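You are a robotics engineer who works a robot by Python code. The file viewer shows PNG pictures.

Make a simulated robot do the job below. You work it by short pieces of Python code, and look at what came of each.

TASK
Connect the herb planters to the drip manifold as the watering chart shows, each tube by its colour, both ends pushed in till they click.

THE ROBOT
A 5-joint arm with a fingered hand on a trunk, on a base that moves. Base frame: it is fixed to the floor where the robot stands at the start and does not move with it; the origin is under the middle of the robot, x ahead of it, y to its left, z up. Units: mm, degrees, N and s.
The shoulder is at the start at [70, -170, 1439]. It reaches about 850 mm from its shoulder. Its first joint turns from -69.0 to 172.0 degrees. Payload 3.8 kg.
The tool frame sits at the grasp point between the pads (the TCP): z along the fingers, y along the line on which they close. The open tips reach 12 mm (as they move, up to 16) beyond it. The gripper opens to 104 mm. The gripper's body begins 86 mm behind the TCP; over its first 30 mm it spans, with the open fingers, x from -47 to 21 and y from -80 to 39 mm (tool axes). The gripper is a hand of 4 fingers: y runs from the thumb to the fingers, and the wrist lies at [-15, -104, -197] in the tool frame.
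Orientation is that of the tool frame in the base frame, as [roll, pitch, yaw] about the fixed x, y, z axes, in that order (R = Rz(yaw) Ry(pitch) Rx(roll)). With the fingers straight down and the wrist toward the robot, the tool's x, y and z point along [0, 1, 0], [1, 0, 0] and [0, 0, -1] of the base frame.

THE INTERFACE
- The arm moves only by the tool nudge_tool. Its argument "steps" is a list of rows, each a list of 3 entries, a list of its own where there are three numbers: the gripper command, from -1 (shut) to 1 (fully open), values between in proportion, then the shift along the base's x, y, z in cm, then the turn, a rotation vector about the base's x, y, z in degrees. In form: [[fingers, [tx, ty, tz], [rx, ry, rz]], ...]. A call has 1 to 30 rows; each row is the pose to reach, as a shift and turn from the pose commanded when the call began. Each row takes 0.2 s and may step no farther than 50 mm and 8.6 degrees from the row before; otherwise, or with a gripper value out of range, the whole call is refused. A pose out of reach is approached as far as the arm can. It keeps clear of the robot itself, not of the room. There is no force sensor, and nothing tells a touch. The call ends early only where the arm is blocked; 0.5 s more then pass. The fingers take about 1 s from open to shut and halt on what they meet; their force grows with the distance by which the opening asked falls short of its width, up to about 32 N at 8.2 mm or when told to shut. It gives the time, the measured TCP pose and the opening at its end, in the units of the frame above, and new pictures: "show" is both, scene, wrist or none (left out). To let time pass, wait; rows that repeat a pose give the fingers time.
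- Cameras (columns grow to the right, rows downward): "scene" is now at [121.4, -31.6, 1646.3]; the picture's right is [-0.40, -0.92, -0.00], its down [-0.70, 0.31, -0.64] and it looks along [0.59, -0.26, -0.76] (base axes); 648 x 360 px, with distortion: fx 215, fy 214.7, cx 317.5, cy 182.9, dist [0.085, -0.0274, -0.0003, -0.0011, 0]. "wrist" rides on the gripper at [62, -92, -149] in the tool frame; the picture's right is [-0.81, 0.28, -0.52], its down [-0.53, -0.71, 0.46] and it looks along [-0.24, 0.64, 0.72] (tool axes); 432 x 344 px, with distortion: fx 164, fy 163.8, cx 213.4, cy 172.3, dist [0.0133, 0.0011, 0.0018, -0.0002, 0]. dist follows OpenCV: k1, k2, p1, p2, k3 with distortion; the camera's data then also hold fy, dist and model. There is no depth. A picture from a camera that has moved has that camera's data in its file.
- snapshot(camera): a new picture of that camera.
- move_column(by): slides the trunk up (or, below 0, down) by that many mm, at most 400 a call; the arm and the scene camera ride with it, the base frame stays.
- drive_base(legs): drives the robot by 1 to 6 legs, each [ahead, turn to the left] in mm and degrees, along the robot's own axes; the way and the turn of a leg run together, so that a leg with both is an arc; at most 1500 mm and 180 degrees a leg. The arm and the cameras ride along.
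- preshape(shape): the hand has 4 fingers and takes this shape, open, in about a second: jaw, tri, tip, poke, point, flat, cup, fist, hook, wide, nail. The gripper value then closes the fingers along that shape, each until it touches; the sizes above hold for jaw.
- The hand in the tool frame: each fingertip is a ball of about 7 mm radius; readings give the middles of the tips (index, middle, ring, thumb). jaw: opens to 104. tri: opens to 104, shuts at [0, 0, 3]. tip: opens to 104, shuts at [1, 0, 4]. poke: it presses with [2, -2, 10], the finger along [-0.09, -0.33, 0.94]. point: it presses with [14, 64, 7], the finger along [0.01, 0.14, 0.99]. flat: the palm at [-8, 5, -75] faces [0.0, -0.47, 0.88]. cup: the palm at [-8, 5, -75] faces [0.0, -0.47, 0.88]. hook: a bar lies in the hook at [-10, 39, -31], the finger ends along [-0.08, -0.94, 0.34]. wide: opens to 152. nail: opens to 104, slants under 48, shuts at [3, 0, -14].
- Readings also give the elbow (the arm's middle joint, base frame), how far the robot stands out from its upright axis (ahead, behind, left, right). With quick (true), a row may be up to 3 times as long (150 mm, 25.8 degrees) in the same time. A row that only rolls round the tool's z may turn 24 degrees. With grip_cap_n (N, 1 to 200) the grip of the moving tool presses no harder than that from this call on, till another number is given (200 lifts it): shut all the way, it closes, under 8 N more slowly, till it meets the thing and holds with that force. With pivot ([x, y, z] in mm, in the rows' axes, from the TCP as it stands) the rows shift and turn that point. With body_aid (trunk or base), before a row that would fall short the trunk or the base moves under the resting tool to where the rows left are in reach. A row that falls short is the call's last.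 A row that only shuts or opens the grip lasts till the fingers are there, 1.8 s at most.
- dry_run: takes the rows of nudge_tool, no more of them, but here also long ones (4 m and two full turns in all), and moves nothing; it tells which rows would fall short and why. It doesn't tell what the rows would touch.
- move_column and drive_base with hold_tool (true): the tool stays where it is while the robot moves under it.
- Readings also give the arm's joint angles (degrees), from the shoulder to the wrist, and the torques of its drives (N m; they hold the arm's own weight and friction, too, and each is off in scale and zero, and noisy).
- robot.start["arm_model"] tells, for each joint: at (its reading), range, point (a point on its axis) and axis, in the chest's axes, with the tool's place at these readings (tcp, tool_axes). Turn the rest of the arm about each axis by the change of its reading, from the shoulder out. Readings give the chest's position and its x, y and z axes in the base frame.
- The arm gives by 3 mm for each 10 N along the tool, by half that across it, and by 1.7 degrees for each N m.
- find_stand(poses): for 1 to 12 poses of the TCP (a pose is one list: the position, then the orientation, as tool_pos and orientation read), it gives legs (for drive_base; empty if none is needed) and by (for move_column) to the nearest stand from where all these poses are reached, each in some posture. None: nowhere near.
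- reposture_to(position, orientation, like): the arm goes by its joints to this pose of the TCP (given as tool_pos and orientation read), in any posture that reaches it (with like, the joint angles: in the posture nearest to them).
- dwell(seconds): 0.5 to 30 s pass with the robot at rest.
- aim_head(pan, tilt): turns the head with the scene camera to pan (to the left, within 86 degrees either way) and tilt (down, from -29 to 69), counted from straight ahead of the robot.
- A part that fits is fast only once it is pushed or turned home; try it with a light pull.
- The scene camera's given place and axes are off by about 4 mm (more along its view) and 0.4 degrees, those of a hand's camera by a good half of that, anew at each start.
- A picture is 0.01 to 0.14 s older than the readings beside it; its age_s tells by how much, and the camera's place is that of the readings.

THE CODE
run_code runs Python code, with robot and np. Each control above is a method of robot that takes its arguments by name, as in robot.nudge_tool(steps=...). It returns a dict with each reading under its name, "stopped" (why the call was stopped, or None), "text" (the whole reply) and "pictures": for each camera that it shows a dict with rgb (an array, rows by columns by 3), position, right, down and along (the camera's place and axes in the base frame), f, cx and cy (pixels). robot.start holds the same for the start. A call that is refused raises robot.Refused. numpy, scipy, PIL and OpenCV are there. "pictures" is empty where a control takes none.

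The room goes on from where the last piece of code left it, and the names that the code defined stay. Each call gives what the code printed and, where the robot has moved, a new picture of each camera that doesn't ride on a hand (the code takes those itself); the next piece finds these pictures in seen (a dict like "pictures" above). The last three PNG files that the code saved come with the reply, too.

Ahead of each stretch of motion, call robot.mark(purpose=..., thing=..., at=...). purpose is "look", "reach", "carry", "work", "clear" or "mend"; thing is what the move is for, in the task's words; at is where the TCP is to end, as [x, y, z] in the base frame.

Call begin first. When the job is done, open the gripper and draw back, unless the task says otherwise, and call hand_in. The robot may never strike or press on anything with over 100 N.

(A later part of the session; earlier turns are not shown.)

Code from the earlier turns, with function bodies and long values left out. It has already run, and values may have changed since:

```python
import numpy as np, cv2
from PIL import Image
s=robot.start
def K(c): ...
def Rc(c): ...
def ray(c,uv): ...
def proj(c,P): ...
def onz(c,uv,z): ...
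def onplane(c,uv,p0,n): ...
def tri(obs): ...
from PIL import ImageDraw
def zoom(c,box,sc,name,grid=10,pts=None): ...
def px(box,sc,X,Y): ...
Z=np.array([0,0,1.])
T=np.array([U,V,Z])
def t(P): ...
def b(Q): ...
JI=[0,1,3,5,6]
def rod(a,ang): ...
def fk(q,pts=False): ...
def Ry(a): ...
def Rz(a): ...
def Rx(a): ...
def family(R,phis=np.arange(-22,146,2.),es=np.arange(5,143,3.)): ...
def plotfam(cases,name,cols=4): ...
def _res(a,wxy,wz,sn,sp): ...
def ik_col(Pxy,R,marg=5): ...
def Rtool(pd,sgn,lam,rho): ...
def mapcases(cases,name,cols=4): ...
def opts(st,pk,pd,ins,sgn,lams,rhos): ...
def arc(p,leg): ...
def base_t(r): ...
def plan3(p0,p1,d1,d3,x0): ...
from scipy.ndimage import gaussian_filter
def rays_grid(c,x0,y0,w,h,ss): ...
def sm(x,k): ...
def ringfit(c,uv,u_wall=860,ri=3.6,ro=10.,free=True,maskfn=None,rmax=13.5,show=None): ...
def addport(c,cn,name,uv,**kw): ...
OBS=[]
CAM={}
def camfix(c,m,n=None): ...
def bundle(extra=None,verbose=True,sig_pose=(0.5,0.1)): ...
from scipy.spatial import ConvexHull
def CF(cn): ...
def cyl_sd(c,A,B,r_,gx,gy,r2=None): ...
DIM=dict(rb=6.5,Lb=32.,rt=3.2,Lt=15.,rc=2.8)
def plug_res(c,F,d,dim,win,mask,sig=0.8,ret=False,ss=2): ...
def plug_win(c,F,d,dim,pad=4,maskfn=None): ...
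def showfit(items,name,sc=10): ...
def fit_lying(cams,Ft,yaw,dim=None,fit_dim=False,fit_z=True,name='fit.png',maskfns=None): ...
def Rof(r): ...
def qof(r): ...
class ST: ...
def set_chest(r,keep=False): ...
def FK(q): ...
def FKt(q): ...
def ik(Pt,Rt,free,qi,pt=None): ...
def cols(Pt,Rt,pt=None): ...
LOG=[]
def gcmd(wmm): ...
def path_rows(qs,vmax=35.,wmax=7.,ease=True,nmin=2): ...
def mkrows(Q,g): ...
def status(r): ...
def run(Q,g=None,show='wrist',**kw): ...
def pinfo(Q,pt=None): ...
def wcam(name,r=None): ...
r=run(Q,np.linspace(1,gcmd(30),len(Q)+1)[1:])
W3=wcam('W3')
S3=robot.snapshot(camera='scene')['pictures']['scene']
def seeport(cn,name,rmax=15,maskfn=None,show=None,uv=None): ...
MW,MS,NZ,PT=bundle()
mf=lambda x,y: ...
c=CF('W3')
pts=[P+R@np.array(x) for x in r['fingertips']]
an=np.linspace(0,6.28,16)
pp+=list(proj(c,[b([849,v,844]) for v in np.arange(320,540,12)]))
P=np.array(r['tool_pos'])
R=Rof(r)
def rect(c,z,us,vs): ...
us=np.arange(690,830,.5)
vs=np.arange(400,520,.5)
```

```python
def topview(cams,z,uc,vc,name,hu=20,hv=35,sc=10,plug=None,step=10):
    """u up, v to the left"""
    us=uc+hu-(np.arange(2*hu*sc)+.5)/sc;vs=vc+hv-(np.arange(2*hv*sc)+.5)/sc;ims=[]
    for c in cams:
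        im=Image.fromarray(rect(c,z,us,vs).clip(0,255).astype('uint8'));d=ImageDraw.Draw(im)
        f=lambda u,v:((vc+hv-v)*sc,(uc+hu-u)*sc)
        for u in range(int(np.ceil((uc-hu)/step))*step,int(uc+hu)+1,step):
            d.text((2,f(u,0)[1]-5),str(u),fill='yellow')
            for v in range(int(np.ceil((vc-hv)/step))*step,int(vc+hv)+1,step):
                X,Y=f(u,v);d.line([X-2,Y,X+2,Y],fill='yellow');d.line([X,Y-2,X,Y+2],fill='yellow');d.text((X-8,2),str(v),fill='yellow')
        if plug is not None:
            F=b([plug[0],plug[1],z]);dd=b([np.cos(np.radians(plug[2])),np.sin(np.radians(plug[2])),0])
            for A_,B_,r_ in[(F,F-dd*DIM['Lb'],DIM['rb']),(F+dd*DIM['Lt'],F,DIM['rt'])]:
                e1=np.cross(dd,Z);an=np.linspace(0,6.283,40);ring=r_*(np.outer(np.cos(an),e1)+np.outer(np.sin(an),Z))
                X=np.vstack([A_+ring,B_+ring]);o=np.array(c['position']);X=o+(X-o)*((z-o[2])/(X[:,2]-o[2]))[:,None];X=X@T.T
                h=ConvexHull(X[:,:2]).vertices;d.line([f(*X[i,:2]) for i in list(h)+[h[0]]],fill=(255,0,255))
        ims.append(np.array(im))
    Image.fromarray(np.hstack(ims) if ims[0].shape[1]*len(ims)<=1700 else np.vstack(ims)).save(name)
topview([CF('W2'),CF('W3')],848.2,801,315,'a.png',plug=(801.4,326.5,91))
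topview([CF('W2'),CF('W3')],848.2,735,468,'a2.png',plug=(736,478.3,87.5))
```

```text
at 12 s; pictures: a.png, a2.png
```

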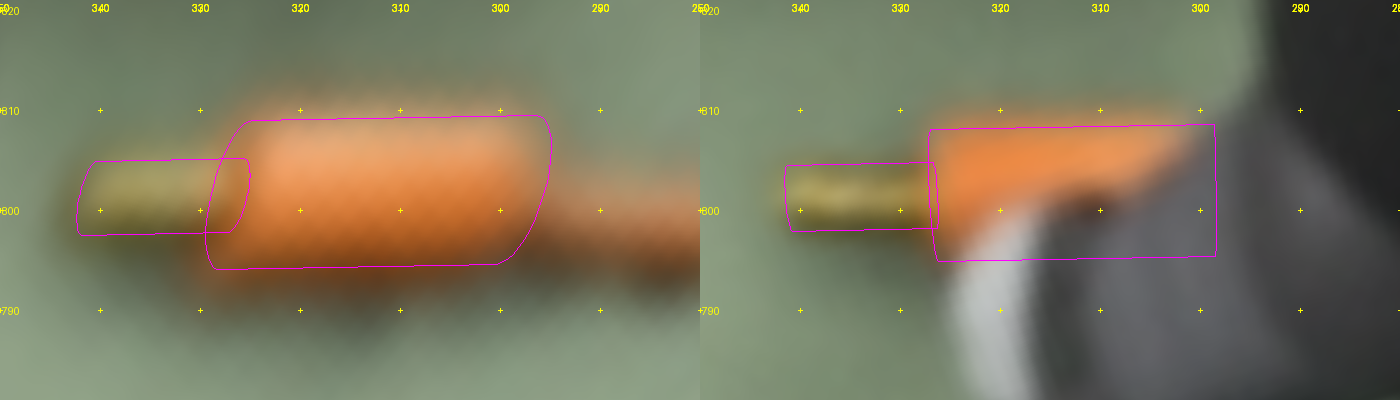

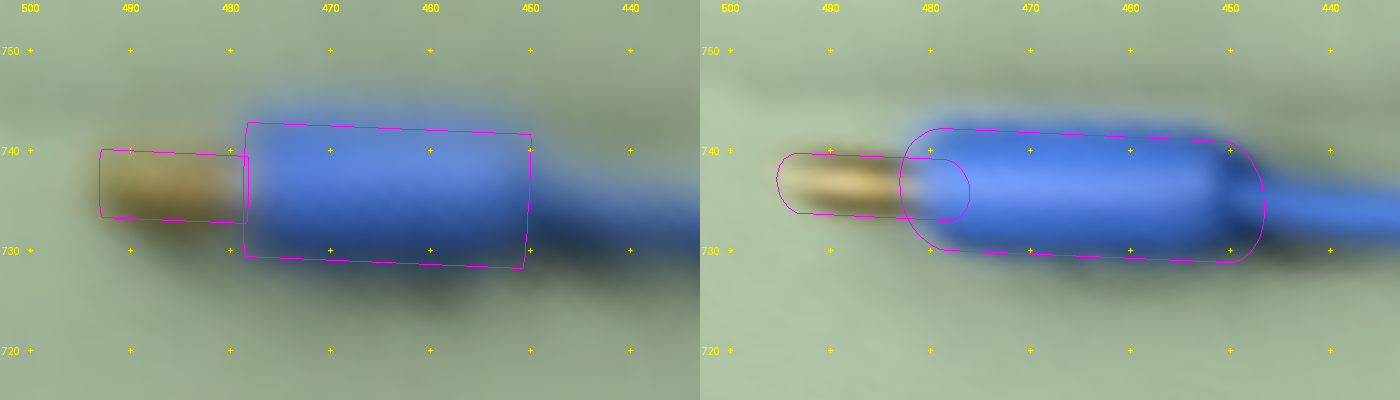

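```python
DIM.update(rb=6.5,Lb=28,rt=3,Lt=14.5)
ST.off=np.array([1.1,0.85,0.3])
def pdir(y): return np.array([np.cos(np.radians(y)),np.sin(np.radians(y)),0])
def column(by):
    r=robot.move_column(by=float(by));ST.C=ST.C+[0,0,by];ST.r=r;LOG.append((ST.q.copy(),ST.C.copy(),ST.h,{k:v for k,v in r.items() if k!='pictures'}));status(r);print('   chest',r['chest position'],ST.C.round(1));return r
pd=pdir(90.7);Pg=np.array([801.5,326.8,850])-16*pd;Rp=Rtool(pd,1,25,-3.5)
cs=cols(Pg-ST.off,Rp);print(cs);zc=cs[0][0];h=ST.C[2]-zc
qh,e,ro=ik(Pg-ST.off+[0,0,h],Rp,pd,cs[0][1]);print(qh,e,ro,h)
Q=path_rows([qh],vmax=8,nmin=3);pinfo(Q)
r=run(Q,gcmd(23),show='none')
r=column(-(h-5))
W4=wcam('W4');zoom(W4,(150,150,270,250),10,'w.png')
topview([CF('W3'),CF('W4')],848.2,801,315,'a.png',plug=(801.5,326.8,90.7))
S4=robot.snapshot(camera='scene')['pictures']['scene'];zoom(S4,(290,160,400,250),10,'a2.png')
```

```text
[(np.float64(1380.0), array([-43. ,  60. ,  78.5,  10.9,  95.9]))]
[-42.9666522   59.91265858  78.49934124  10.91467547  95.7991021 ] 3.999999915311279e-06 -0.03448570736931372 58.299999999999955
[788. 311. 911.] x [-0.    0.91  0.42] y [1. 0. 0.] q [-46.  63.  82.   9. 100.]
[793. 310. 910.] x [-0.02  0.91  0.42] y [1.   0.01 0.02] q [-45.  62.  80.  10.  98.]
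[798. 310. 909.] x [-0.03  0.91  0.42] y [1.   0.01 0.05] q [-44.  60.  79.  10.  97.]
[801. 310. 908.] x [-0.04  0.91  0.42] y [1.   0.01 0.06] q [-43.  60.  78.  11.  96.]
t 12.8 stop None | tcp [800.6 309.  912.8] err [0.2 1.2 1.4] rot err [ 0.04  0.36 -0.08] | w 19.2 tips [0.2, 17.7, 4.3] [0.1, -18.2, 2.5]
   q [-43.2  60.2  78.8  10.8  96.2] dq [-0.23  0.29  0.3  -0.11  0.4 ] tau [ 0.22 10.75  1.21  0.37 -0.05]
t 14.0 stop None | tcp [801.2 308.9 859.6] err [0.8 1.1 1.5] rot err [-0.05 -0.   -0.15] | w 21.2 tips [0.6, 17.0, 3.4] [-0.2, -20.6, 3.0]
   q [-42.9  59.9  78.6  10.8  95.8] dq [ 0.07 -0.01  0.1  -0.11  0.  ] tau [ 0.03 10.63  1.15  0.34 -0.06]
   chest [499.7, 459.7, 1385.9] [ 499.7  458.4 1385. ]
at 14 s; pictures: scene, w.png, a.png, a2.png
```

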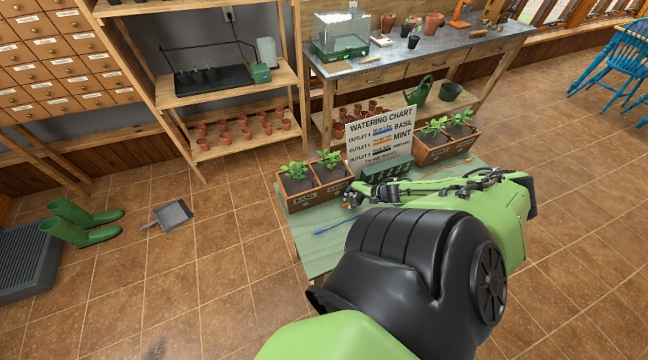

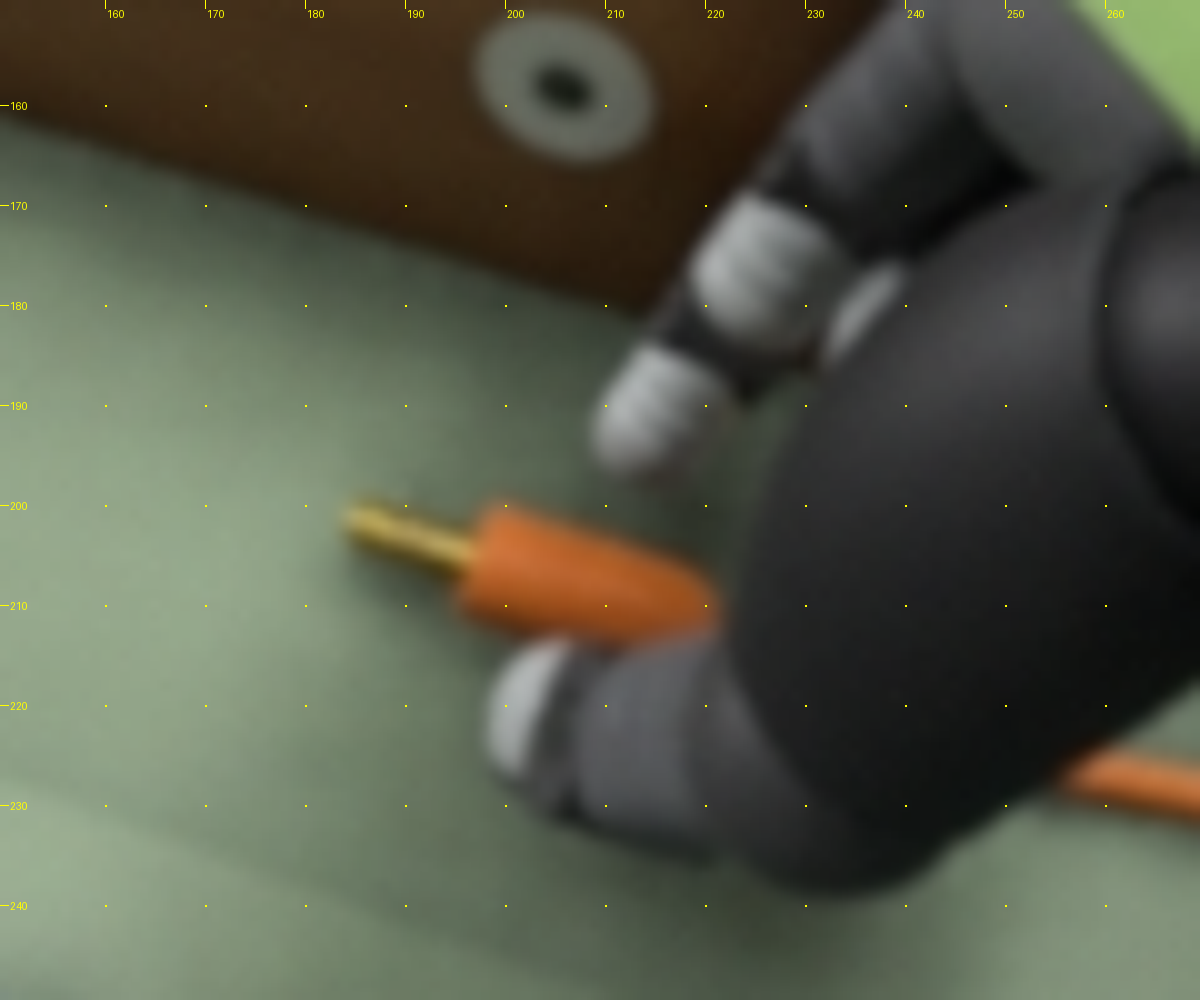

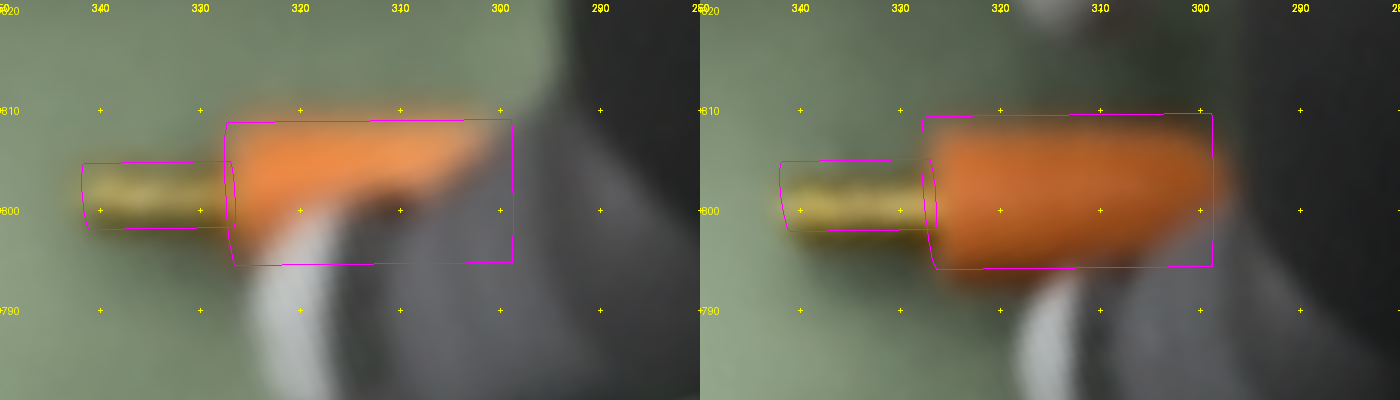

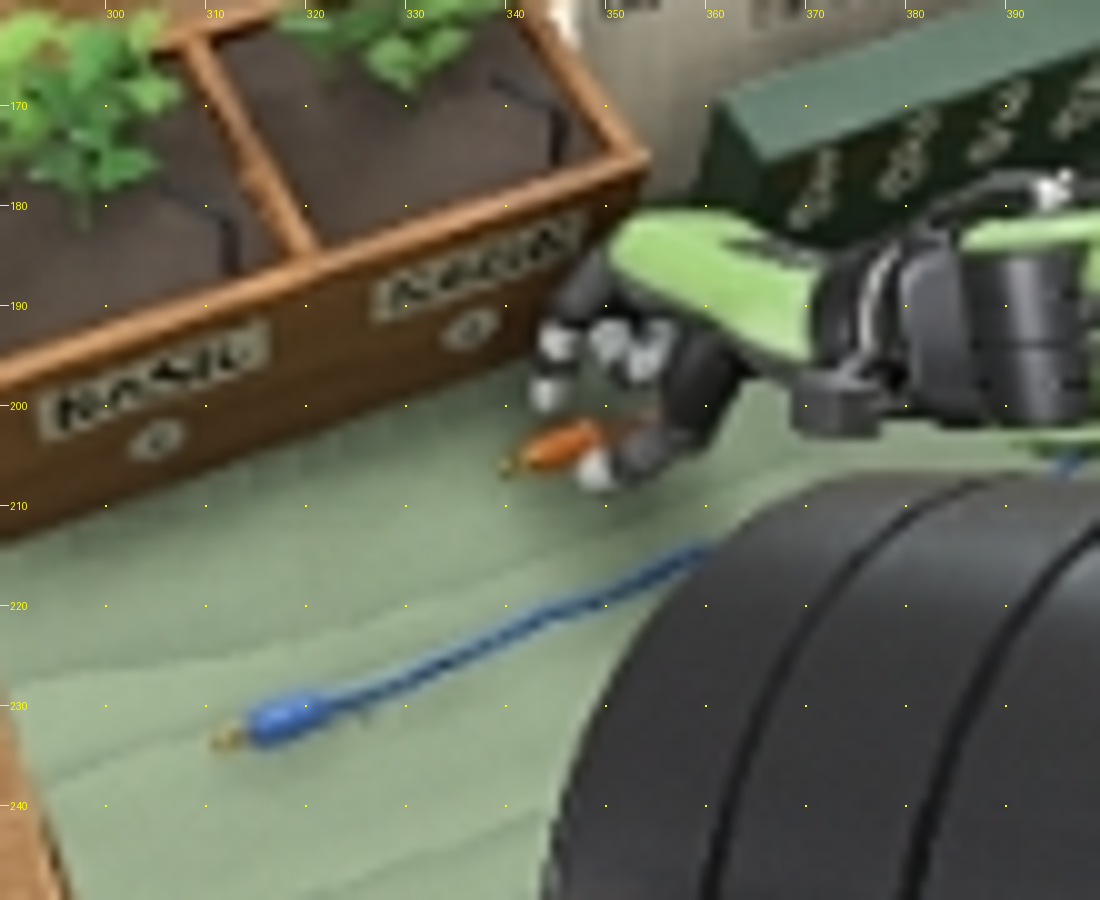

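```python
seeport('W4','sage');seeport('W4','basil')
MW,MS,NZ,PT=bundle(sig_pose=(0.6,0.1))
us=np.arange(715,760,.5);vs=np.arange(420,500,.5)
ch=lambda I:(I[...,2]-I[...,1])/I.sum(-1)
for z in np.arange(845,852,1.):
    A,B,C=[gaussian_filter(ch(rect(CF(n),z,us,vs)),2) for n in('W2','W3','W4')]
    print(z,[round(np.corrcoef(x.ravel(),y.ravel())[0,1],4) for x,y in((A,B),(A,C),(B,C))])
topview([CF('W3'),CF('W4')],848.2,801,315,'a.png',plug=(801.,326.8,90.7))
print(t(CAM['W4']['position']),t(np.array(r['tool_pos'])+Rof(r)@[62,-92,-149.5]))
```

```text
W4 sage [205.75 158.25] [849.4 334.8 878.3] [0.88] 5.3
W4 basil [107.58 128.36] [848.9 471.1 878.9] [0.85] 3.0
mw [ 0.11 -0.04 -0.03  0.16 -0.01 -0.01] +- [1.19 1.2  2.14 0.12 0.15 0.11]
ms [-0.1   0.18  0.54 -0.16 -0.    0.02]
cost 5.6 n 29
   S0 [ 0.03  0.08  0.02 -0.04  0.01 -0.01]
   S2 [-0.03 -0.07 -0.01  0.03 -0.01  0.02]
   W0 [ 0.03 -0.05 -0.1   0.03  0.01 -0.  ]
   W2 [-0.01  0.02  0.08  0.01 -0.01  0.01]
   W3 [-0.08  0.24  0.1  -0.03 -0.   -0.01]
   W4 [ 0.08 -0.22 -0.08  0.02  0.   -0.  ]
basil [849.  471.1 879.4] [2.  1.3 1.9]
mint [ 848.  -159.   878.9] [2.8 1.7 2.5]
o1 [849.5 176.1 879. ] [1.9 1.4 2.1]
o2 [849.4 131.9 879. ] [1.9 1.4 2.1]
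o3 [848.6  87.8 879.1] [2.9 1.4 2.4]
o4 [847.7  43.5 879.2] [3.  1.5 2.5]
o5 [ 8.480e+02 -4.000e-01  8.794e+02] [3.1 1.5 2.6]
oreg [ 848.1 -295.7  878.9] [3.2 2.8 3.4]
sage [849.5 334.9 878.8] [2.  1.3 2. ]
code24:5: RuntimeWarning: invalid value encountered in divide
  ch=lambda I:(I[...,2]-I[...,1])/I.sum(-1)
845.0 [np.float64(0.9259), np.float64(nan), np.float64(nan)]
846.0 [np.float64(0.9442), np.float64(nan), np.float64(nan)]
847.0 [np.float64(0.9552), np.float64(nan), np.float64(nan)]
848.0 [np.float64(0.9585), np.float64(nan), np.float64(nan)]
849.0 [np.float64(0.9535), np.float64(nan), np.float64(nan)]
850.0 [np.float64(0.9405), np.float64(nan), np.float64(nan)]
851.0 [np.float64(0.9193), np.float64(nan), np.float64(nan)]
[ 698.77972048  301.3150548  1014.2       ] [ 699.47634948  301.10370636 1015.31753831]
at 14 s; pictures: a.png
```

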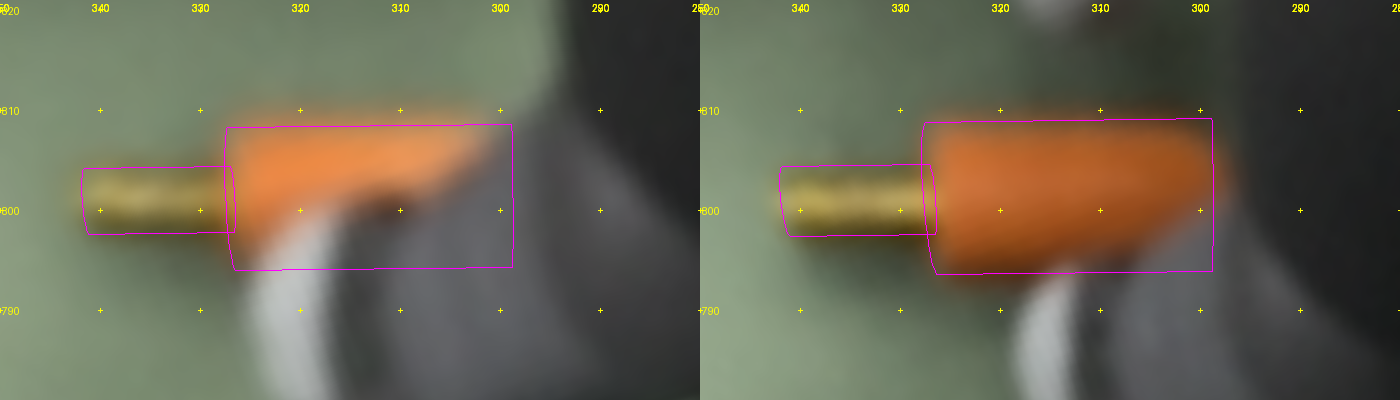

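```python
r=column(-6.5)
W5a=wcam('W5a')
r=run([ST.q],-1)
W5=wcam('W5',r)
def pair(cs,box,sc,name,pts=None):
    ims=[]
    for i,c in enumerate(cs):
        zoom(c,box,sc,'tmp.jpg',pts=pts[i] if pts else None);ims.append(np.array(Image.open('tmp.jpg')))
    Image.fromarray(np.hstack(ims)).save(name)
pair([W5a,W5],(170,165,240,235),11,'w.png')
topview([CF('W5a'),CF('W5')],848.,801,315,'a.png',plug=(801.,326.8,90.7))
```

```text
t 14.7 stop None | tcp [801.6 308.5 854. ] err [1.2 0.7 2.4] rot err [ 0.05  0.09 -0.  ] | w 21.6 tips [0.6, 17.0, 3.4] [-0.5, -18.3, 2.7]
   q [-43.   60.   78.5  10.9  96. ] dq [-0.03  0.09  0.   -0.01  0.2 ] tau [-0.15  9.95  1.06  0.05 -0.12]
   chest [500.2, 459.2, 1380.3] [ 499.7  458.4 1378.5]
t 15.8 stop None | tcp [801.4 307.8 854.2] err [1.  0.  2.6] rot err [ 0.16 -0.18 -0.03] | w 6.2 tips [1.2, 5.7, 4.4] [1.3, -12.9, 2.9]
   q [-42.9  60.   78.5  10.9  95.9] dq [ 0.07  0.09  0.   -0.01  0.1 ] tau [-0.7  10.39  0.79  0.02 -0.11]
at 16 s; pictures: scene, w.png, a.png
```

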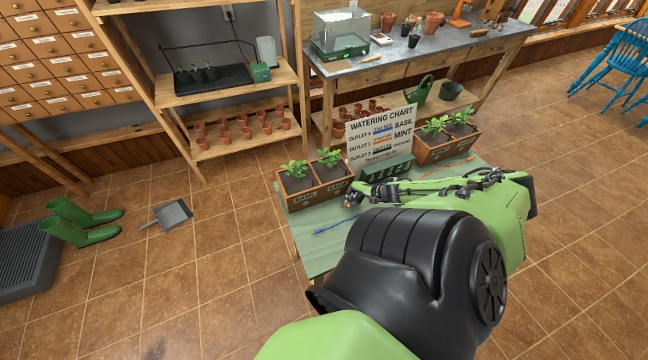

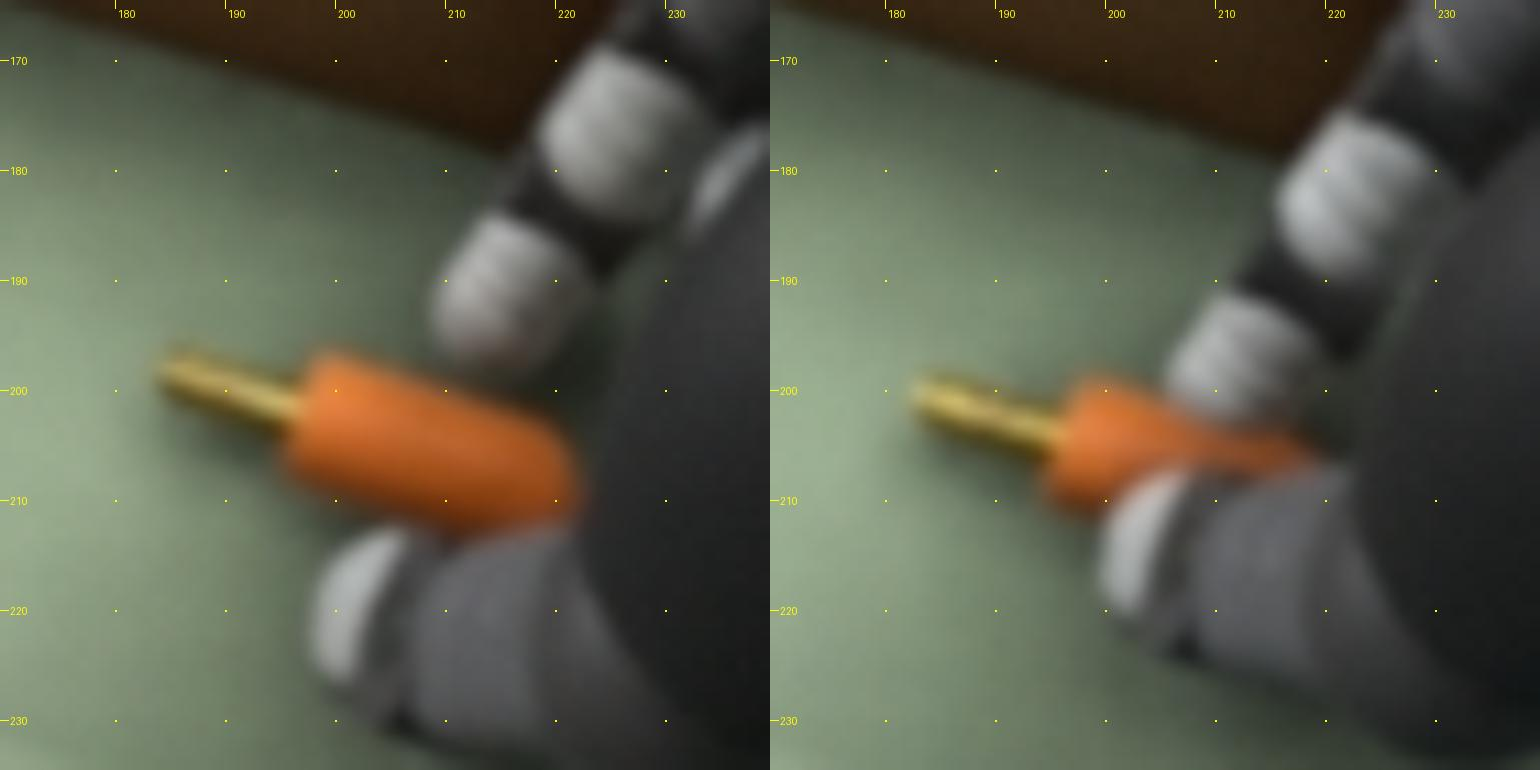

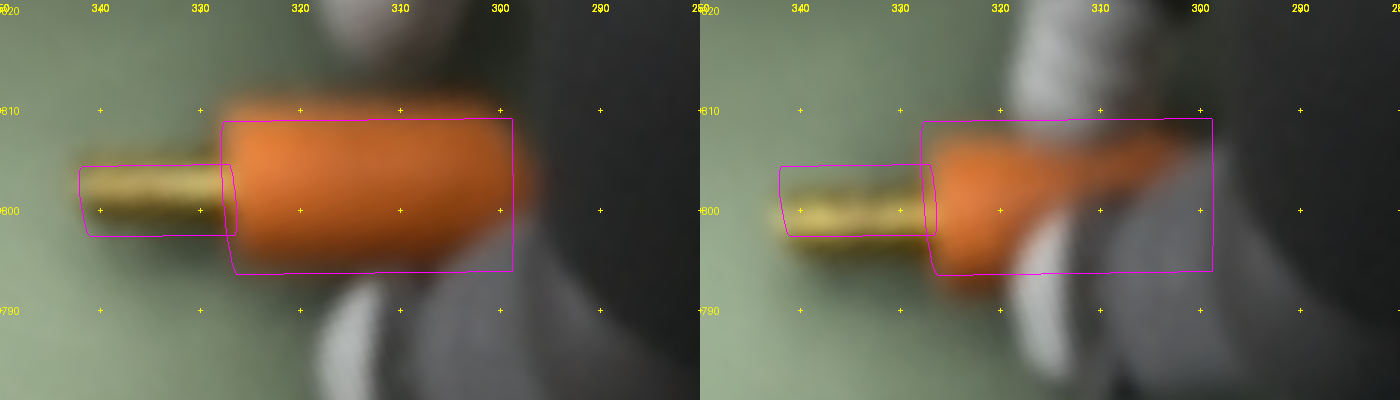

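```python
def camtool(c):
    """the wrist camera in tool axes"""
    c2=dict(c);c2['position']=np.array([62.1,-92.2,-149.4]);c2['right']=np.array([-0.8097,0.2752,-0.5183]);c2['down']=np.array([-0.5334,-0.7132,0.4547]);c2['along']=np.array([-0.2445,0.6446,0.7243])
    return camfix(c2,MW)
CT=camtool(W5)
def circ(c,x,r_=7):
    an=np.linspace(0,6.28,24);d=np.array(x)-c['position'];d/=np.linalg.norm(d);e1=np.cross(d,c['right']);e1/=np.linalg.norm(e1);e2=np.cross(d,e1)
    return list(proj(c,[np.array(x)+r_*(np.cos(a)*e1+np.sin(a)*e2) for a in an]))
pair([W5a,W5],(180,180,235,230),14,'w.png',pts=[circ(CT,[.6,17,3.6])+circ(CT,[0,-18.5,2.8]),circ(CT,[1.2,5.7,4.4])+circ(CT,[1.3,-12.9,2.9])])
for nm,uvs in(('open',[(184,197.8),(196.5,201.6)]),('shut',[(183,200.4),(195.7,204.0)])):
    for y in(2,0,-2,-3.6):
        A,B=[onplane(CT,uv,[0,y,0],np.array([0,1.,0])) for uv in uvs];d=(A-B)/np.linalg.norm(A-B)
        d0=np.array([np.cos(np.radians(25)),0,np.sin(np.radians(25))]);n0=np.array([-d0[2],0,d0[0]])
        print(nm,y,A.round(1),B.round(1),'lean',np.degrees(np.arctan2(d[2],d[0])).round(1),'depth below pinch',((B-[.6,0,3.5])@n0).round(1))
```

```text
open 2 [27.   2.  22.1] [13.2  2.  15. ] lean 27.0 depth below pinch 5.1
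open 0 [27.8  0.  18.4] [14.2  0.  11.5] lean 27.0 depth below pinch 1.5
open -2 [28.5 -2.  14.8] [15.3 -2.   8. ] lean 27.0 depth below pinch -2.1
open -3.6 [29.1 -3.6 11.9] [16.1 -3.6  5.2] lean 27.0 depth below pinch -5.0
shut 2 [25.4  2.  28.8] [11.2  2.  20.8] lean 29.4 depth below pinch 11.2
shut 0 [26.2  0.  25. ] [12.3  0.  17.2] lean 29.4 depth below pinch 7.5
shut -2 [26.9 -2.  21.2] [13.4 -2.  13.6] lean 29.4 depth below pinch 3.7
shut -3.6 [27.6 -3.6 18.2] [14.2 -3.6 10.7] lean 29.4 depth below pinch 0.8
at 16 s; pictures: w.png
```

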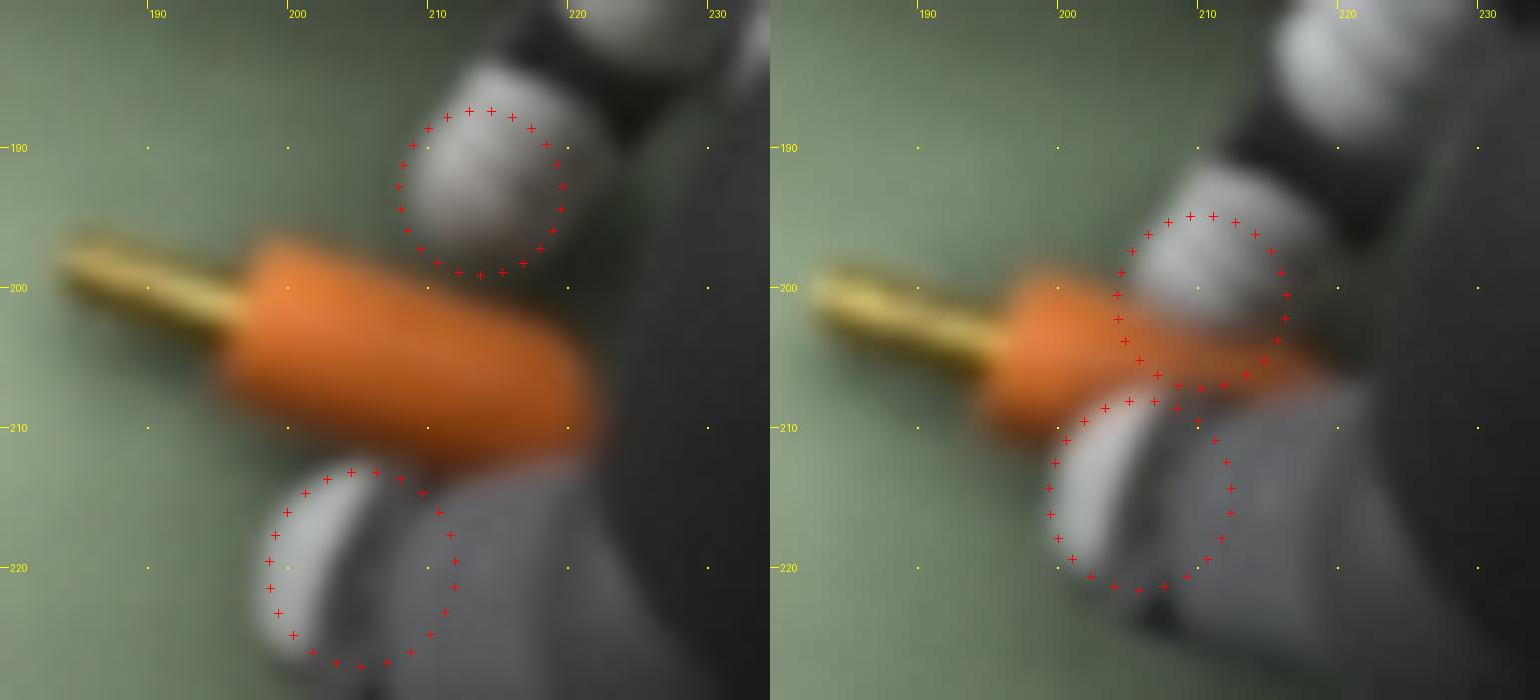

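```python
robot.mark(purpose='carry',thing='orange tube, left plug to outlet 1',at=b([825,176,882]).round().tolist())
r=column(50)
W6=wcam('W6')
pair([W5,W6],(175,180,235,230),13,'w.png')
zoom(W6,(100,100,400,340),4,'w2.png',grid=20)
```

```text
t 17.0 stop None | tcp [801.7 309.6 901.2] err [ 1.3  1.8 -0.4] rot err [0.24 0.19 0.04] | w 0.0 tips [2.2, 4.7, 4.6] [-0.5, -6.7, 2.8]
   q [-43.2  60.2  78.7  10.8  96.2] dq [-0.23  0.29  0.2  -0.11  0.4 ] tau [-0.75 11.37  1.73  0.36  0.04]
   chest [501.1, 458.7, 1428.3] [ 499.7  458.4 1428.5]
at 17 s; pictures: scene, w.png, w2.png
```

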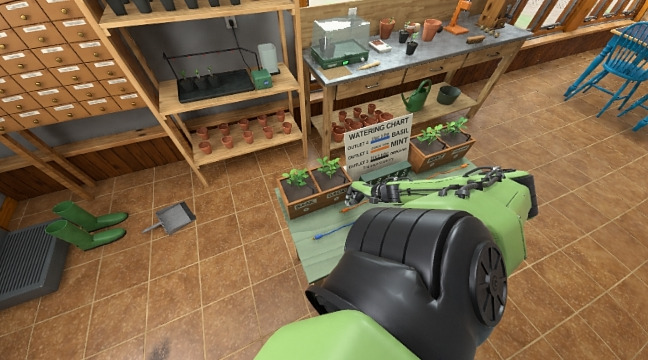

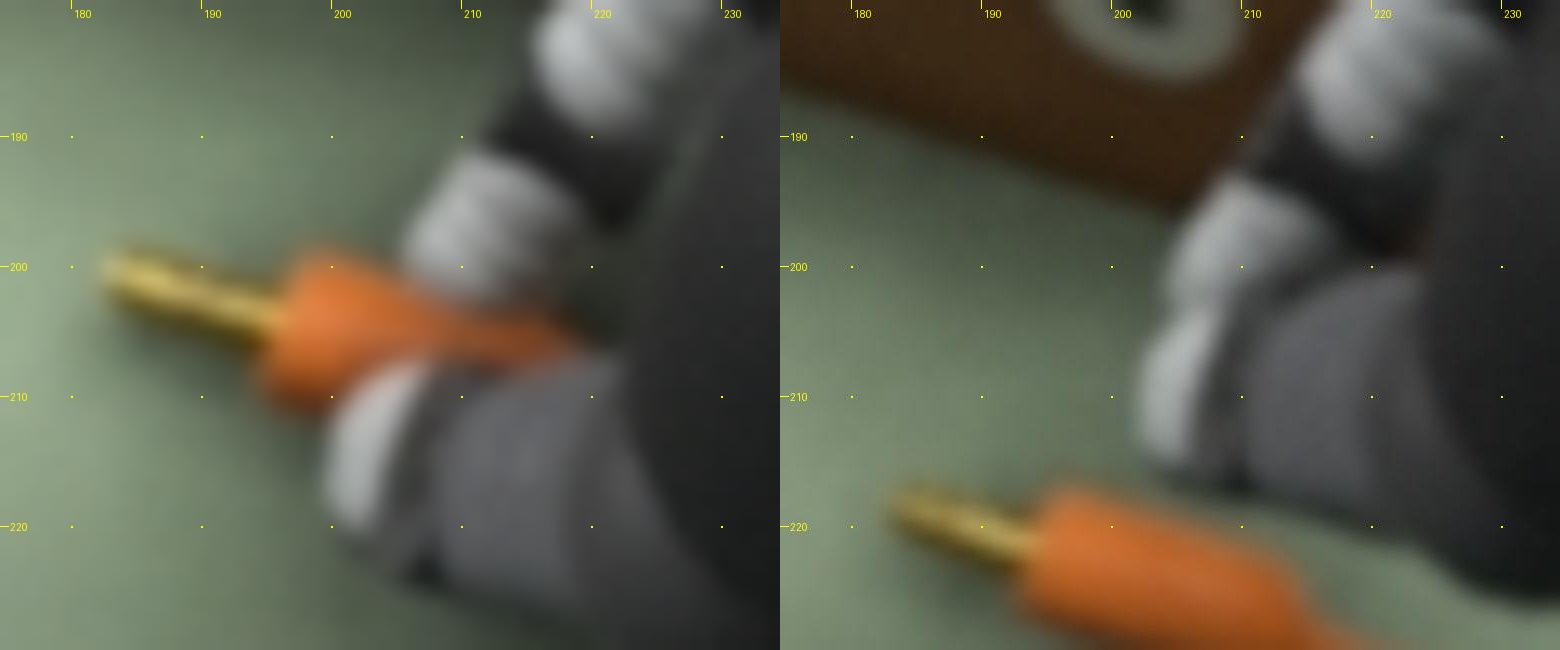

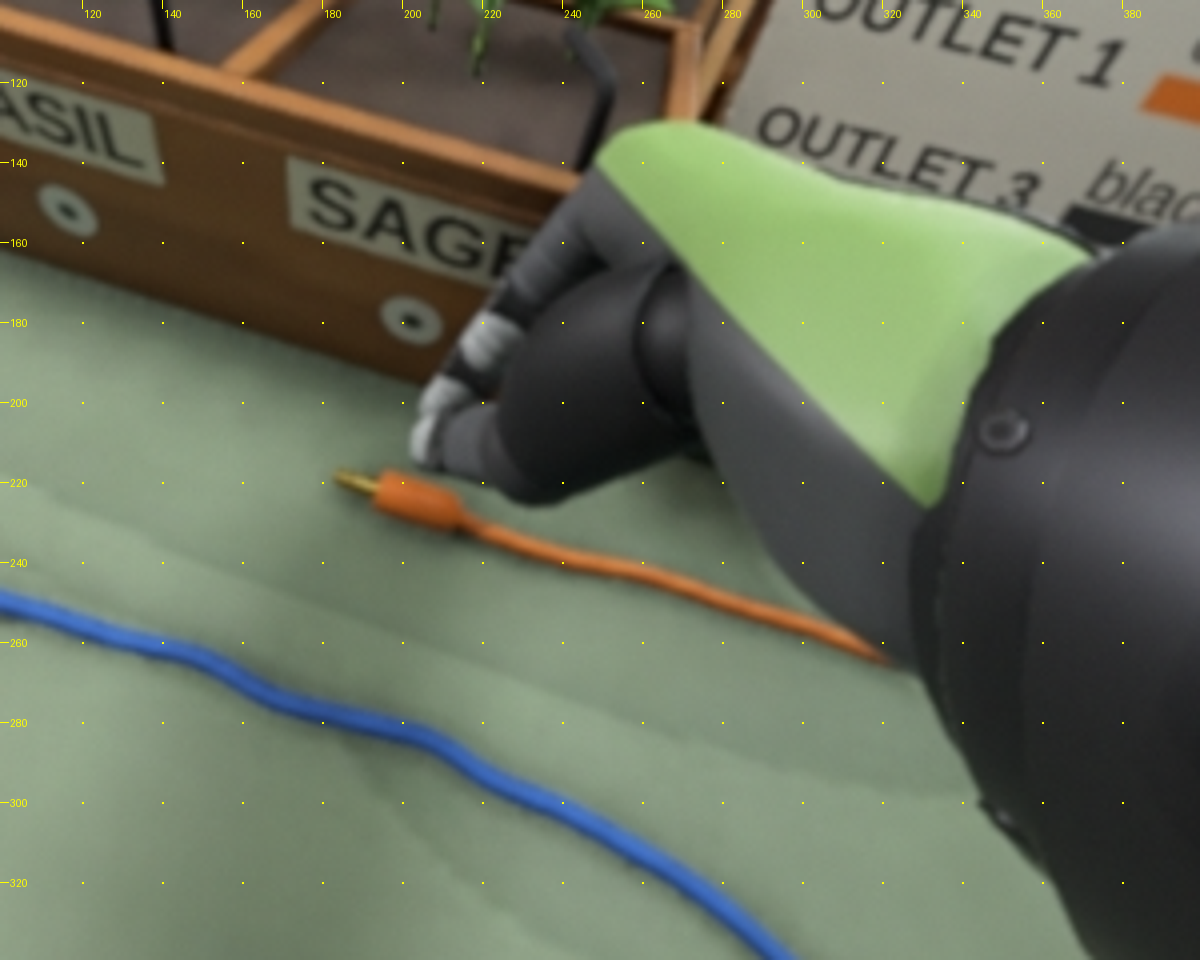

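```python
def jac(q,pt):
    J=np.zeros((3,5));P,R=FKt(q);X=P+R@pt
    for i in range(5):
        dq=np.zeros(5);dq[i]=.01;P2,R2=FKt(q+dq);J[:,i]=(P2+R2@pt-X)/np.radians(.01)/1000
    return J
for pt in([0,-18,10],[0,17,10],[-28,25,-12]): print(pt,'torque change per N up',(-jac(ST.q,np.array(pt,float)).T@[0,0,1]).round(3))
print('wall push on knuckle',(-jac(ST.q,np.array([5,44,-35.])).T@[-1,0,0]).round(3))
for q,C,h,rr in LOG: print(rr['time_s'],np.array(rr['joint torques'])[JI],(qof(rr)-q).round(1),rr['chest position'][2]-C[2],rr['fingertips'])
seeport('W6','sage');seeport('W6','basil');seeport('W5a','sage');seeport('W5a','basil');seeport('W5','sage');seeport('W5','basil')
MW,MS,NZ,PT=bundle(sig_pose=(0.6,0.1))
topview([CF('W5a'),CF('W5'),CF('W6')],848.,801,315,'a.png',plug=(801.,326.8,90.7),sc=8)
```

```text
[0, -18, 10] torque change per N up [-0.209 -0.238 -0.134 -0.092 -0.032]
[0, 17, 10] torque change per N up [-0.24  -0.25  -0.139 -0.098 -0.021]
[-28, 25, -12] torque change per N up [-0.23  -0.275 -0.114 -0.073  0.004]
wall push on knuckle [ 0.429  0.308 -0.015 -0.036  0.016]
11.7 [ 0.1   9.89  1.41  0.2  -0.03] [ 0.   0.1 -0.3  0.5  0.1] 0.0 [[1.0, 23.0, 4.3], [-9.3, -4.2, -47.5], [-24.6, -6.9, -54.7], [-0.4, -23.7, 2.6]]
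12.8 [ 0.22 10.75  1.21  0.37 -0.05] [-0.2  0.3  0.3 -0.1  0.4] 0.0 [[0.2, 17.7, 4.3], [-8.9, -3.7, -47.0], [-24.9, -6.6, -56.5], [0.1, -18.2, 2.5]]
14.0 [ 0.03 10.63  1.15  0.34 -0.06] [ 0.1 -0.   0.1 -0.1  0. ] 0.900000000000091 [[0.6, 17.0, 3.4], [-9.5, -3.0, -46.4], [-24.9, -6.6, -56.5], [-0.2, -20.6, 3.0]]
14.7 [-0.15  9.95  1.06  0.05 -0.12] [-0.   0.1  0.  -0.   0.2] 1.7999999999999545 [[0.6, 17.0, 3.4], [-9.5, -3.0, -46.4], [-24.9, -6.6, -56.5], [-0.5, -18.3, 2.7]]
15.8 [-0.7  10.39  0.79  0.02 -0.11] [ 0.1  0.1  0.  -0.   0.1] 1.7999999999999545 [[1.2, 5.7, 4.4], [-9.0, -2.4, -50.2], [-25.6, -6.8, -58.2], [1.3, -12.9, 2.9]]
17.0 [-0.75 11.37  1.73  0.36  0.04] [-0.2  0.3  0.2 -0.1  0.4] -0.20000000000004547 [[2.2, 4.7, 4.6], [-9.0, -4.4, -47.9], [-24.9, -6.9, -55.5], [-0.5, -6.7, 2.8]]
W6 sage [202.32 179.67] [849.5 335.  879.3] [0.94] 3.7
W6 basil [116.53 152.36] [849.  470.1 879.7] [0.83] 2.6
W5a sage [205.97 154.24] [849.5 334.9 880.3] [1.05] 4.9
W5a basil [106.07 124.1 ] [849.  469.6 880.7] [0.86] 3.6
W5 sage [206.12 154.59] [849.5 334.5 879.4] [1.04] 5.0
W5 basil [105.92 124.37] [849.  468.8 880.1] [0.9] 4.0
mw [ 0.24  0.09 -0.32  0.18  0.02 -0.02] +- [1.17 1.18 2.14 0.12 0.14 0.11]
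ms [-0.25  0.08  0.55 -0.14  0.02  0.03]
cost 12.2 n 41
   S0 [ 0.03  0.08  0.03 -0.04  0.01 -0.02]
   S2 [-0.04 -0.08 -0.01  0.03 -0.01  0.02]
   W0 [ 0.04 -0.04 -0.08  0.03  0.01  0.  ]
   W2 [ 0.03 -0.    0.1   0.02 -0.01  0.01]
   W3 [-0.01  0.04  0.4  -0.01  0.03  0.01]
   W4 [ 0.14 -0.5   0.38  0.03  0.05 -0.  ]
   W5 [-0.23  0.05 -0.53  0.01 -0.06 -0.03]
   W5a [-0.03  0.54 -0.09 -0.04 -0.01 -0.01]
   W6 [ 0.09 -0.08 -0.22  0.01 -0.01  0.02]
basil [849.7 470.9 879.2] [2.  1.2 1.8]
mint [ 848.2 -159.3  879.3] [2.8 1.6 2.4]
o1 [849.6 175.8 879.4] [1.9 1.4 2. ]
o2 [849.6 131.6 879.4] [1.9 1.4 2.1]
o3 [848.8  87.5 879.5] [2.9 1.4 2.4]
o4 [847.9  43.2 879.6] [3.  1.4 2.4]
o5 [ 8.482e+02 -7.000e-01  8.798e+02] [3.1 1.4 2.5]
oreg [ 848.2 -296.   879.4] [3.1 2.8 3.3]
sage [849.7 334.7 879.2] [1.9 1.2 1.9]
at 17 s; pictures: a.png
```

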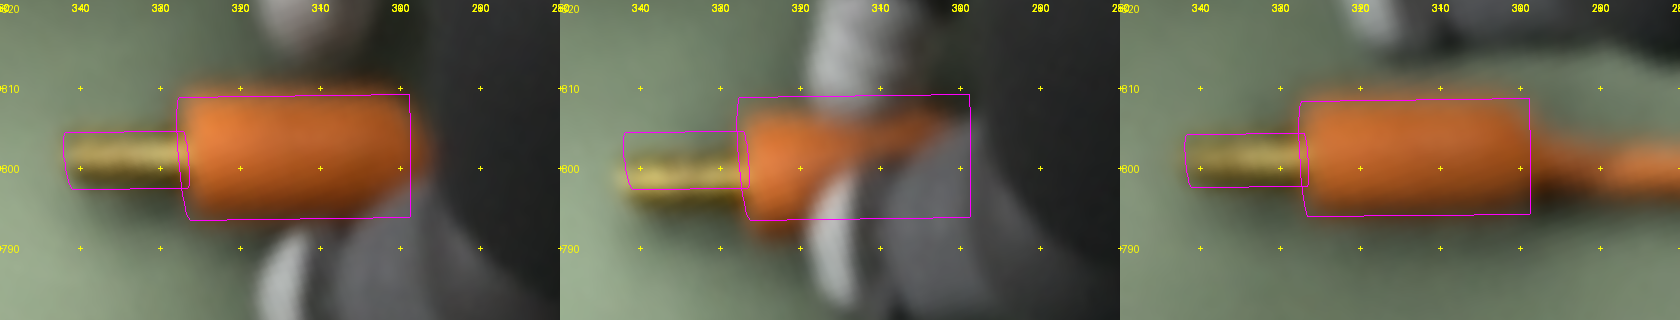

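```python
def sweep(names,us,vs,zs,fn,sig=2,hp=None):
    for z in zs:
        I=[fn(rect(CF(n),z,us,vs)+1e-3) for n in names]
        I=[gaussian_filter(x,sig)-(gaussian_filter(x,hp) if hp else 0) for x in I]
        I=[x[8:-8,8:-8] for x in I]
        print(z,[round(float(np.corrcoef(I[0].ravel(),x.ravel())[0,1]),3) for x in I[1:]])
lum=lambda I:np.log(I.sum(-1))
print('grain');sweep(['W2','W3','W4','W5a','W6','W0'],np.arange(752,790,.5),np.arange(440,520,.5),np.arange(838,849,1.5),lum,sig=3,hp=10)
print('tube');sweep(['W2','W3','W4','W5a','W6','W0'],np.arange(715,755,.5),np.arange(410,445,.5),np.arange(842,852,1.),ch)
print('tube2');sweep(['W2','W3','W4','W5a','W6','W0'],np.arange(715,760,.5),np.arange(250,340,.5),np.arange(842,852,1.),ch)
co=lambda I:(I[...,0]-I[...,1])/I.sum(-1)
print('orange plug');sweep(['W2','W6','W0'],np.arange(785,817,.5),np.arange(285,345,.5),np.arange(845,854,1.),co)
topview([CF('W2'),CF('W3'),CF('W4')],843,770,470,'a.png',hu=50,hv=65,sc=4,step=20)
```

```text
grain
838.0 [0.917, 0.921, 0.94, 0.944, 0.083]
839.5 [0.953, 0.947, 0.955, 0.954, 0.056]
841.0 [0.94, 0.926, 0.921, 0.912, -0.005]
842.5 [0.88, 0.865, 0.843, 0.824, -0.045]
844.0 [0.78, 0.771, 0.734, 0.7, -0.049]
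845.5 [0.653, 0.657, 0.608, 0.554, -0.031]
847.0 [0.505, 0.527, 0.473, 0.399, 0.018]
848.5 [0.354, 0.395, 0.341, 0.249, 0.046]
tube
842.0 [0.92, 0.907, 0.935, 0.941, 0.507]
843.0 [0.944, 0.928, 0.946, 0.953, 0.567]
844.0 [0.959, 0.943, 0.949, 0.955, 0.62]
845.0 [0.964, 0.949, 0.944, 0.945, 0.658]
846.0 [0.958, 0.945, 0.931, 0.926, 0.672]
847.0 [0.941, 0.932, 0.908, 0.895, 0.653]
848.0 [0.914, 0.911, 0.877, 0.854, 0.612]
849.0 [0.878, 0.88, 0.838, 0.805, 0.549]
850.0 [0.833, 0.841, 0.791, 0.748, 0.486]
851.0 [0.778, 0.793, 0.738, 0.683, 0.42]
tube2
842.0 [0.978, 0.961, 0.971, 0.973, 0.795]
843.0 [0.981, 0.969, 0.966, 0.962, 0.808]
844.0 [0.975, 0.97, 0.955, 0.942, 0.78]
845.0 [0.959, 0.964, 0.937, 0.914, 0.717]
846.0 [0.934, 0.951, 0.913, 0.877, 0.629]
847.0 [0.901, 0.932, 0.883, 0.832, 0.529]
848.0 [0.86, 0.905, 0.847, 0.781, 0.429]
849.0 [0.812, 0.873, 0.807, 0.725, 0.337]
850.0 [0.757, 0.834, 0.762, 0.664, 0.255]
851.0 [0.699, 0.791, 0.714, 0.6, 0.19]
orange plug
845.0 [0.953, 0.828]
846.0 [0.945, 0.79]
847.0 [0.932, 0.727]
848.0 [0.913, 0.659]
849.0 [0.89, 0.606]
850.0 [0.862, 0.578]
851.0 [0.83, 0.569]
852.0 [0.797, 0.572]
853.0 [0.765, 0.573]
at 17 s; pictures: a.png
```

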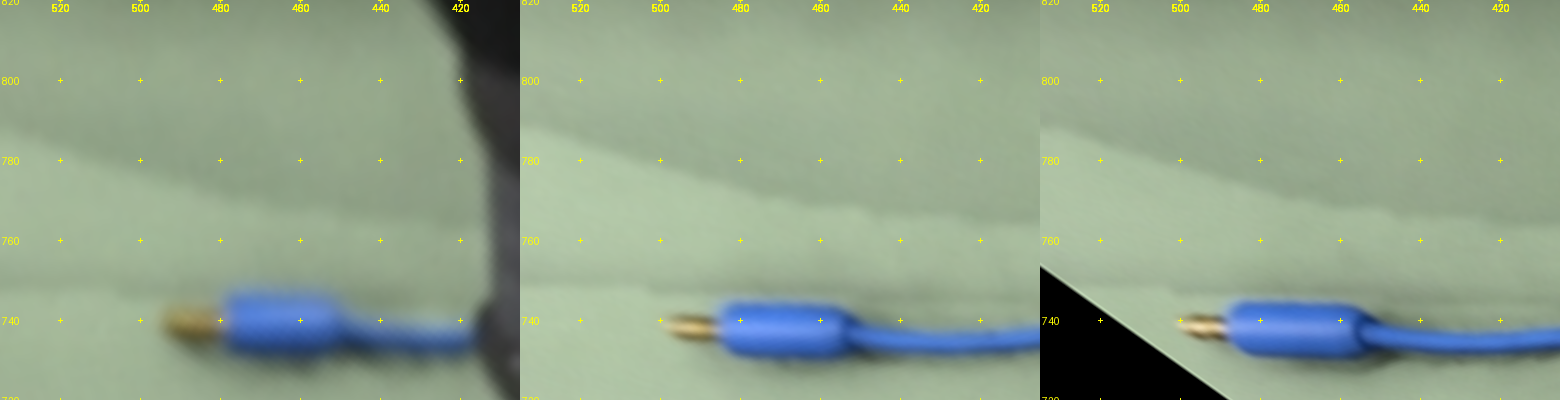

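```python
ZT=840.;ZA=846.5
for n in('W3','W4','W5a','W5','W6'): print(n,t(CAM[n]['position']).round(1),t(CF(n)['position']).round(1))
def axisfit(c,z,F,yaw,col,back=(3,24),tip=(3,12),verbose=True):
    """centre line of body and tip in the top view -> (u,v of front face, yaw)"""
    for it in range(2):
        d=pdir(yaw);n=np.array([-d[1],d[0],0]);ss=np.arange(-36,22,.25);ww=np.arange(-13,13.01,.25)
        X=np.array([F[0],F[1],z])+ss[:,None,None]*d+ww[None,:,None]*n
        uv=proj(c,X.reshape(-1,3)@T).reshape(len(ss),len(ww),2).astype('float32');I=cv2.remap(c['rgb'].astype('float32'),uv[...,0],uv[...,1],cv2.INTER_CUBIC)+1
        S=I.sum(-1)
        fb={'or':(I[...,0]-I[...,1])/S,'bl':(I[...,2]-I[...,1])/S,'bk':-np.log(S)}[col];ft=(I[...,0]-I[...,2])/S
        def cen(f,sl,wm):
            out=[]
            for i in np.nonzero((ss>=sl[0])&(ss<=sl[1]))[0][::4]:
                p_=gaussian_filter(f[i],1);k=np.abs(ww)<wm;bg=np.median(np.r_[p_[:6],p_[-6:]]);pk=np.percentile(p_[k],75) if wm>5 else p_[k].max();h=(bg+pk)/2
                j=np.nonzero(k)[0][np.argmax(p_[k])];a=j;bb=j
                while a>0 and p_[a]>h:a-=1
                while bb<len(ww)-1 and p_[bb]>h:bb+=1
                ea=ww[a]+.25*(h-p_[a])/(p_[a+1]-p_[a]);eb=ww[bb]-.25*(h-p_[bb])/(p_[bb-1]-p_[bb]);out.append((ss[i],(ea+eb)/2,eb-ea))
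            return np.array(out)
        B=cen(fb,(-back[1],-back[0]),6);Tp=cen(ft,tip,3.5)
        A=np.vstack([B,Tp]);k1,k0=np.polyfit(A[:,0],A[:,1],1);kb=np.polyfit(B[:,0],B[:,1],1)
        pr=fb[:,np.abs(ww-k0)<4.6][:,[0,1,2,-3,-2,-1]].mean(1);hi=np.median(pr[(ss>-14)&(ss<-4)]);lo=np.median(pr[ss>17]);i=np.nonzero((pr>(hi+lo)/2)&(ss<6))[0].max();sf=ss[i]
        F=(np.array([F[0],F[1],0])+k0*n+sf*d)[:2];yaw+=np.degrees(k1)
    if verbose: print('F',F.round(1),'yaw',round(yaw,1),'body-only yaw',round(yaw-np.degrees(k1)+np.degrees(kb[0]),1),'widths',B[:,2].mean().round(1),Tp[:,2].mean().round(1),'offs',B[:,1].mean().round(2),Tp[:,1].mean().round(2))
    return F,yaw
for n in('W2','W4','W5a','W6'): axisfit(CF(n),ZA,(802,326.8),91,'or',back=(3,20 if n in('W2','W6') else 12))
for n in('W2','W3','W4','W6'): axisfit(CF(n),ZA,(736,478.3),88,'bl',back=(4,22))
topview([CF('W6')],ZA,801,315,'a.png',plug=(802.1,326.8,91.))
```

```text
W3 [ 696.6  301.5 1078.7] [ 696.6  301.3 1078.6]
W4 [ 698.8  301.3 1014.2] [ 699.2  301.1 1014.5]
W5a [ 700.4  300.9 1009. ] [ 699.8  300.5 1008.9]
W5 [ 700.7  301.2 1007.5] [ 700.   301.1 1008. ]
W6 [ 700.8  300.9 1056. ] [ 700.5  300.5 1056.4]
F [801.4 329.5] yaw 87.1 body-only yaw 86.8 widths 14.6 9.6 offs -0.08 -0.49
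F [802.  327.3] yaw 92.7 body-only yaw 93.5 widths 15.9 7.0 offs -0.0 0.02
F [802.1 327.6] yaw 91.9 body-only yaw 89.3 widths 16.5 6.6 offs -0.05 0.04
F [801.7 327.5] yaw 92.2 body-only yaw 90.7 widths 15.2 6.7 offs -0.04 0.08
F [736.9 478. ] yaw 89.9 body-only yaw 87.7 widths 14.7 7.0 offs -0.09 0.11
F [737.  481.3] yaw 88.6 body-only yaw 87.9 widths 13.5 5.3 offs -0.27 -1.16
code30:11: RuntimeWarning: invalid value encountered in log
  fb={'or':(I[...,0]-I[...,1])/S,'bl':(I[...,2]-I[...,1])/S,'bk':-np.log(S)}[col];ft=(I[...,0]-I[...,2])/S
F [736.8 482.6] yaw 89.2 body-only yaw 87.9 widths 13.4 4.6 offs -0.24 -1.18
F [737.4 481.3] yaw 88.8 body-only yaw 87.8 widths 13.3 4.8 offs -0.27 -1.15
at 17 s; pictures: a.png
```

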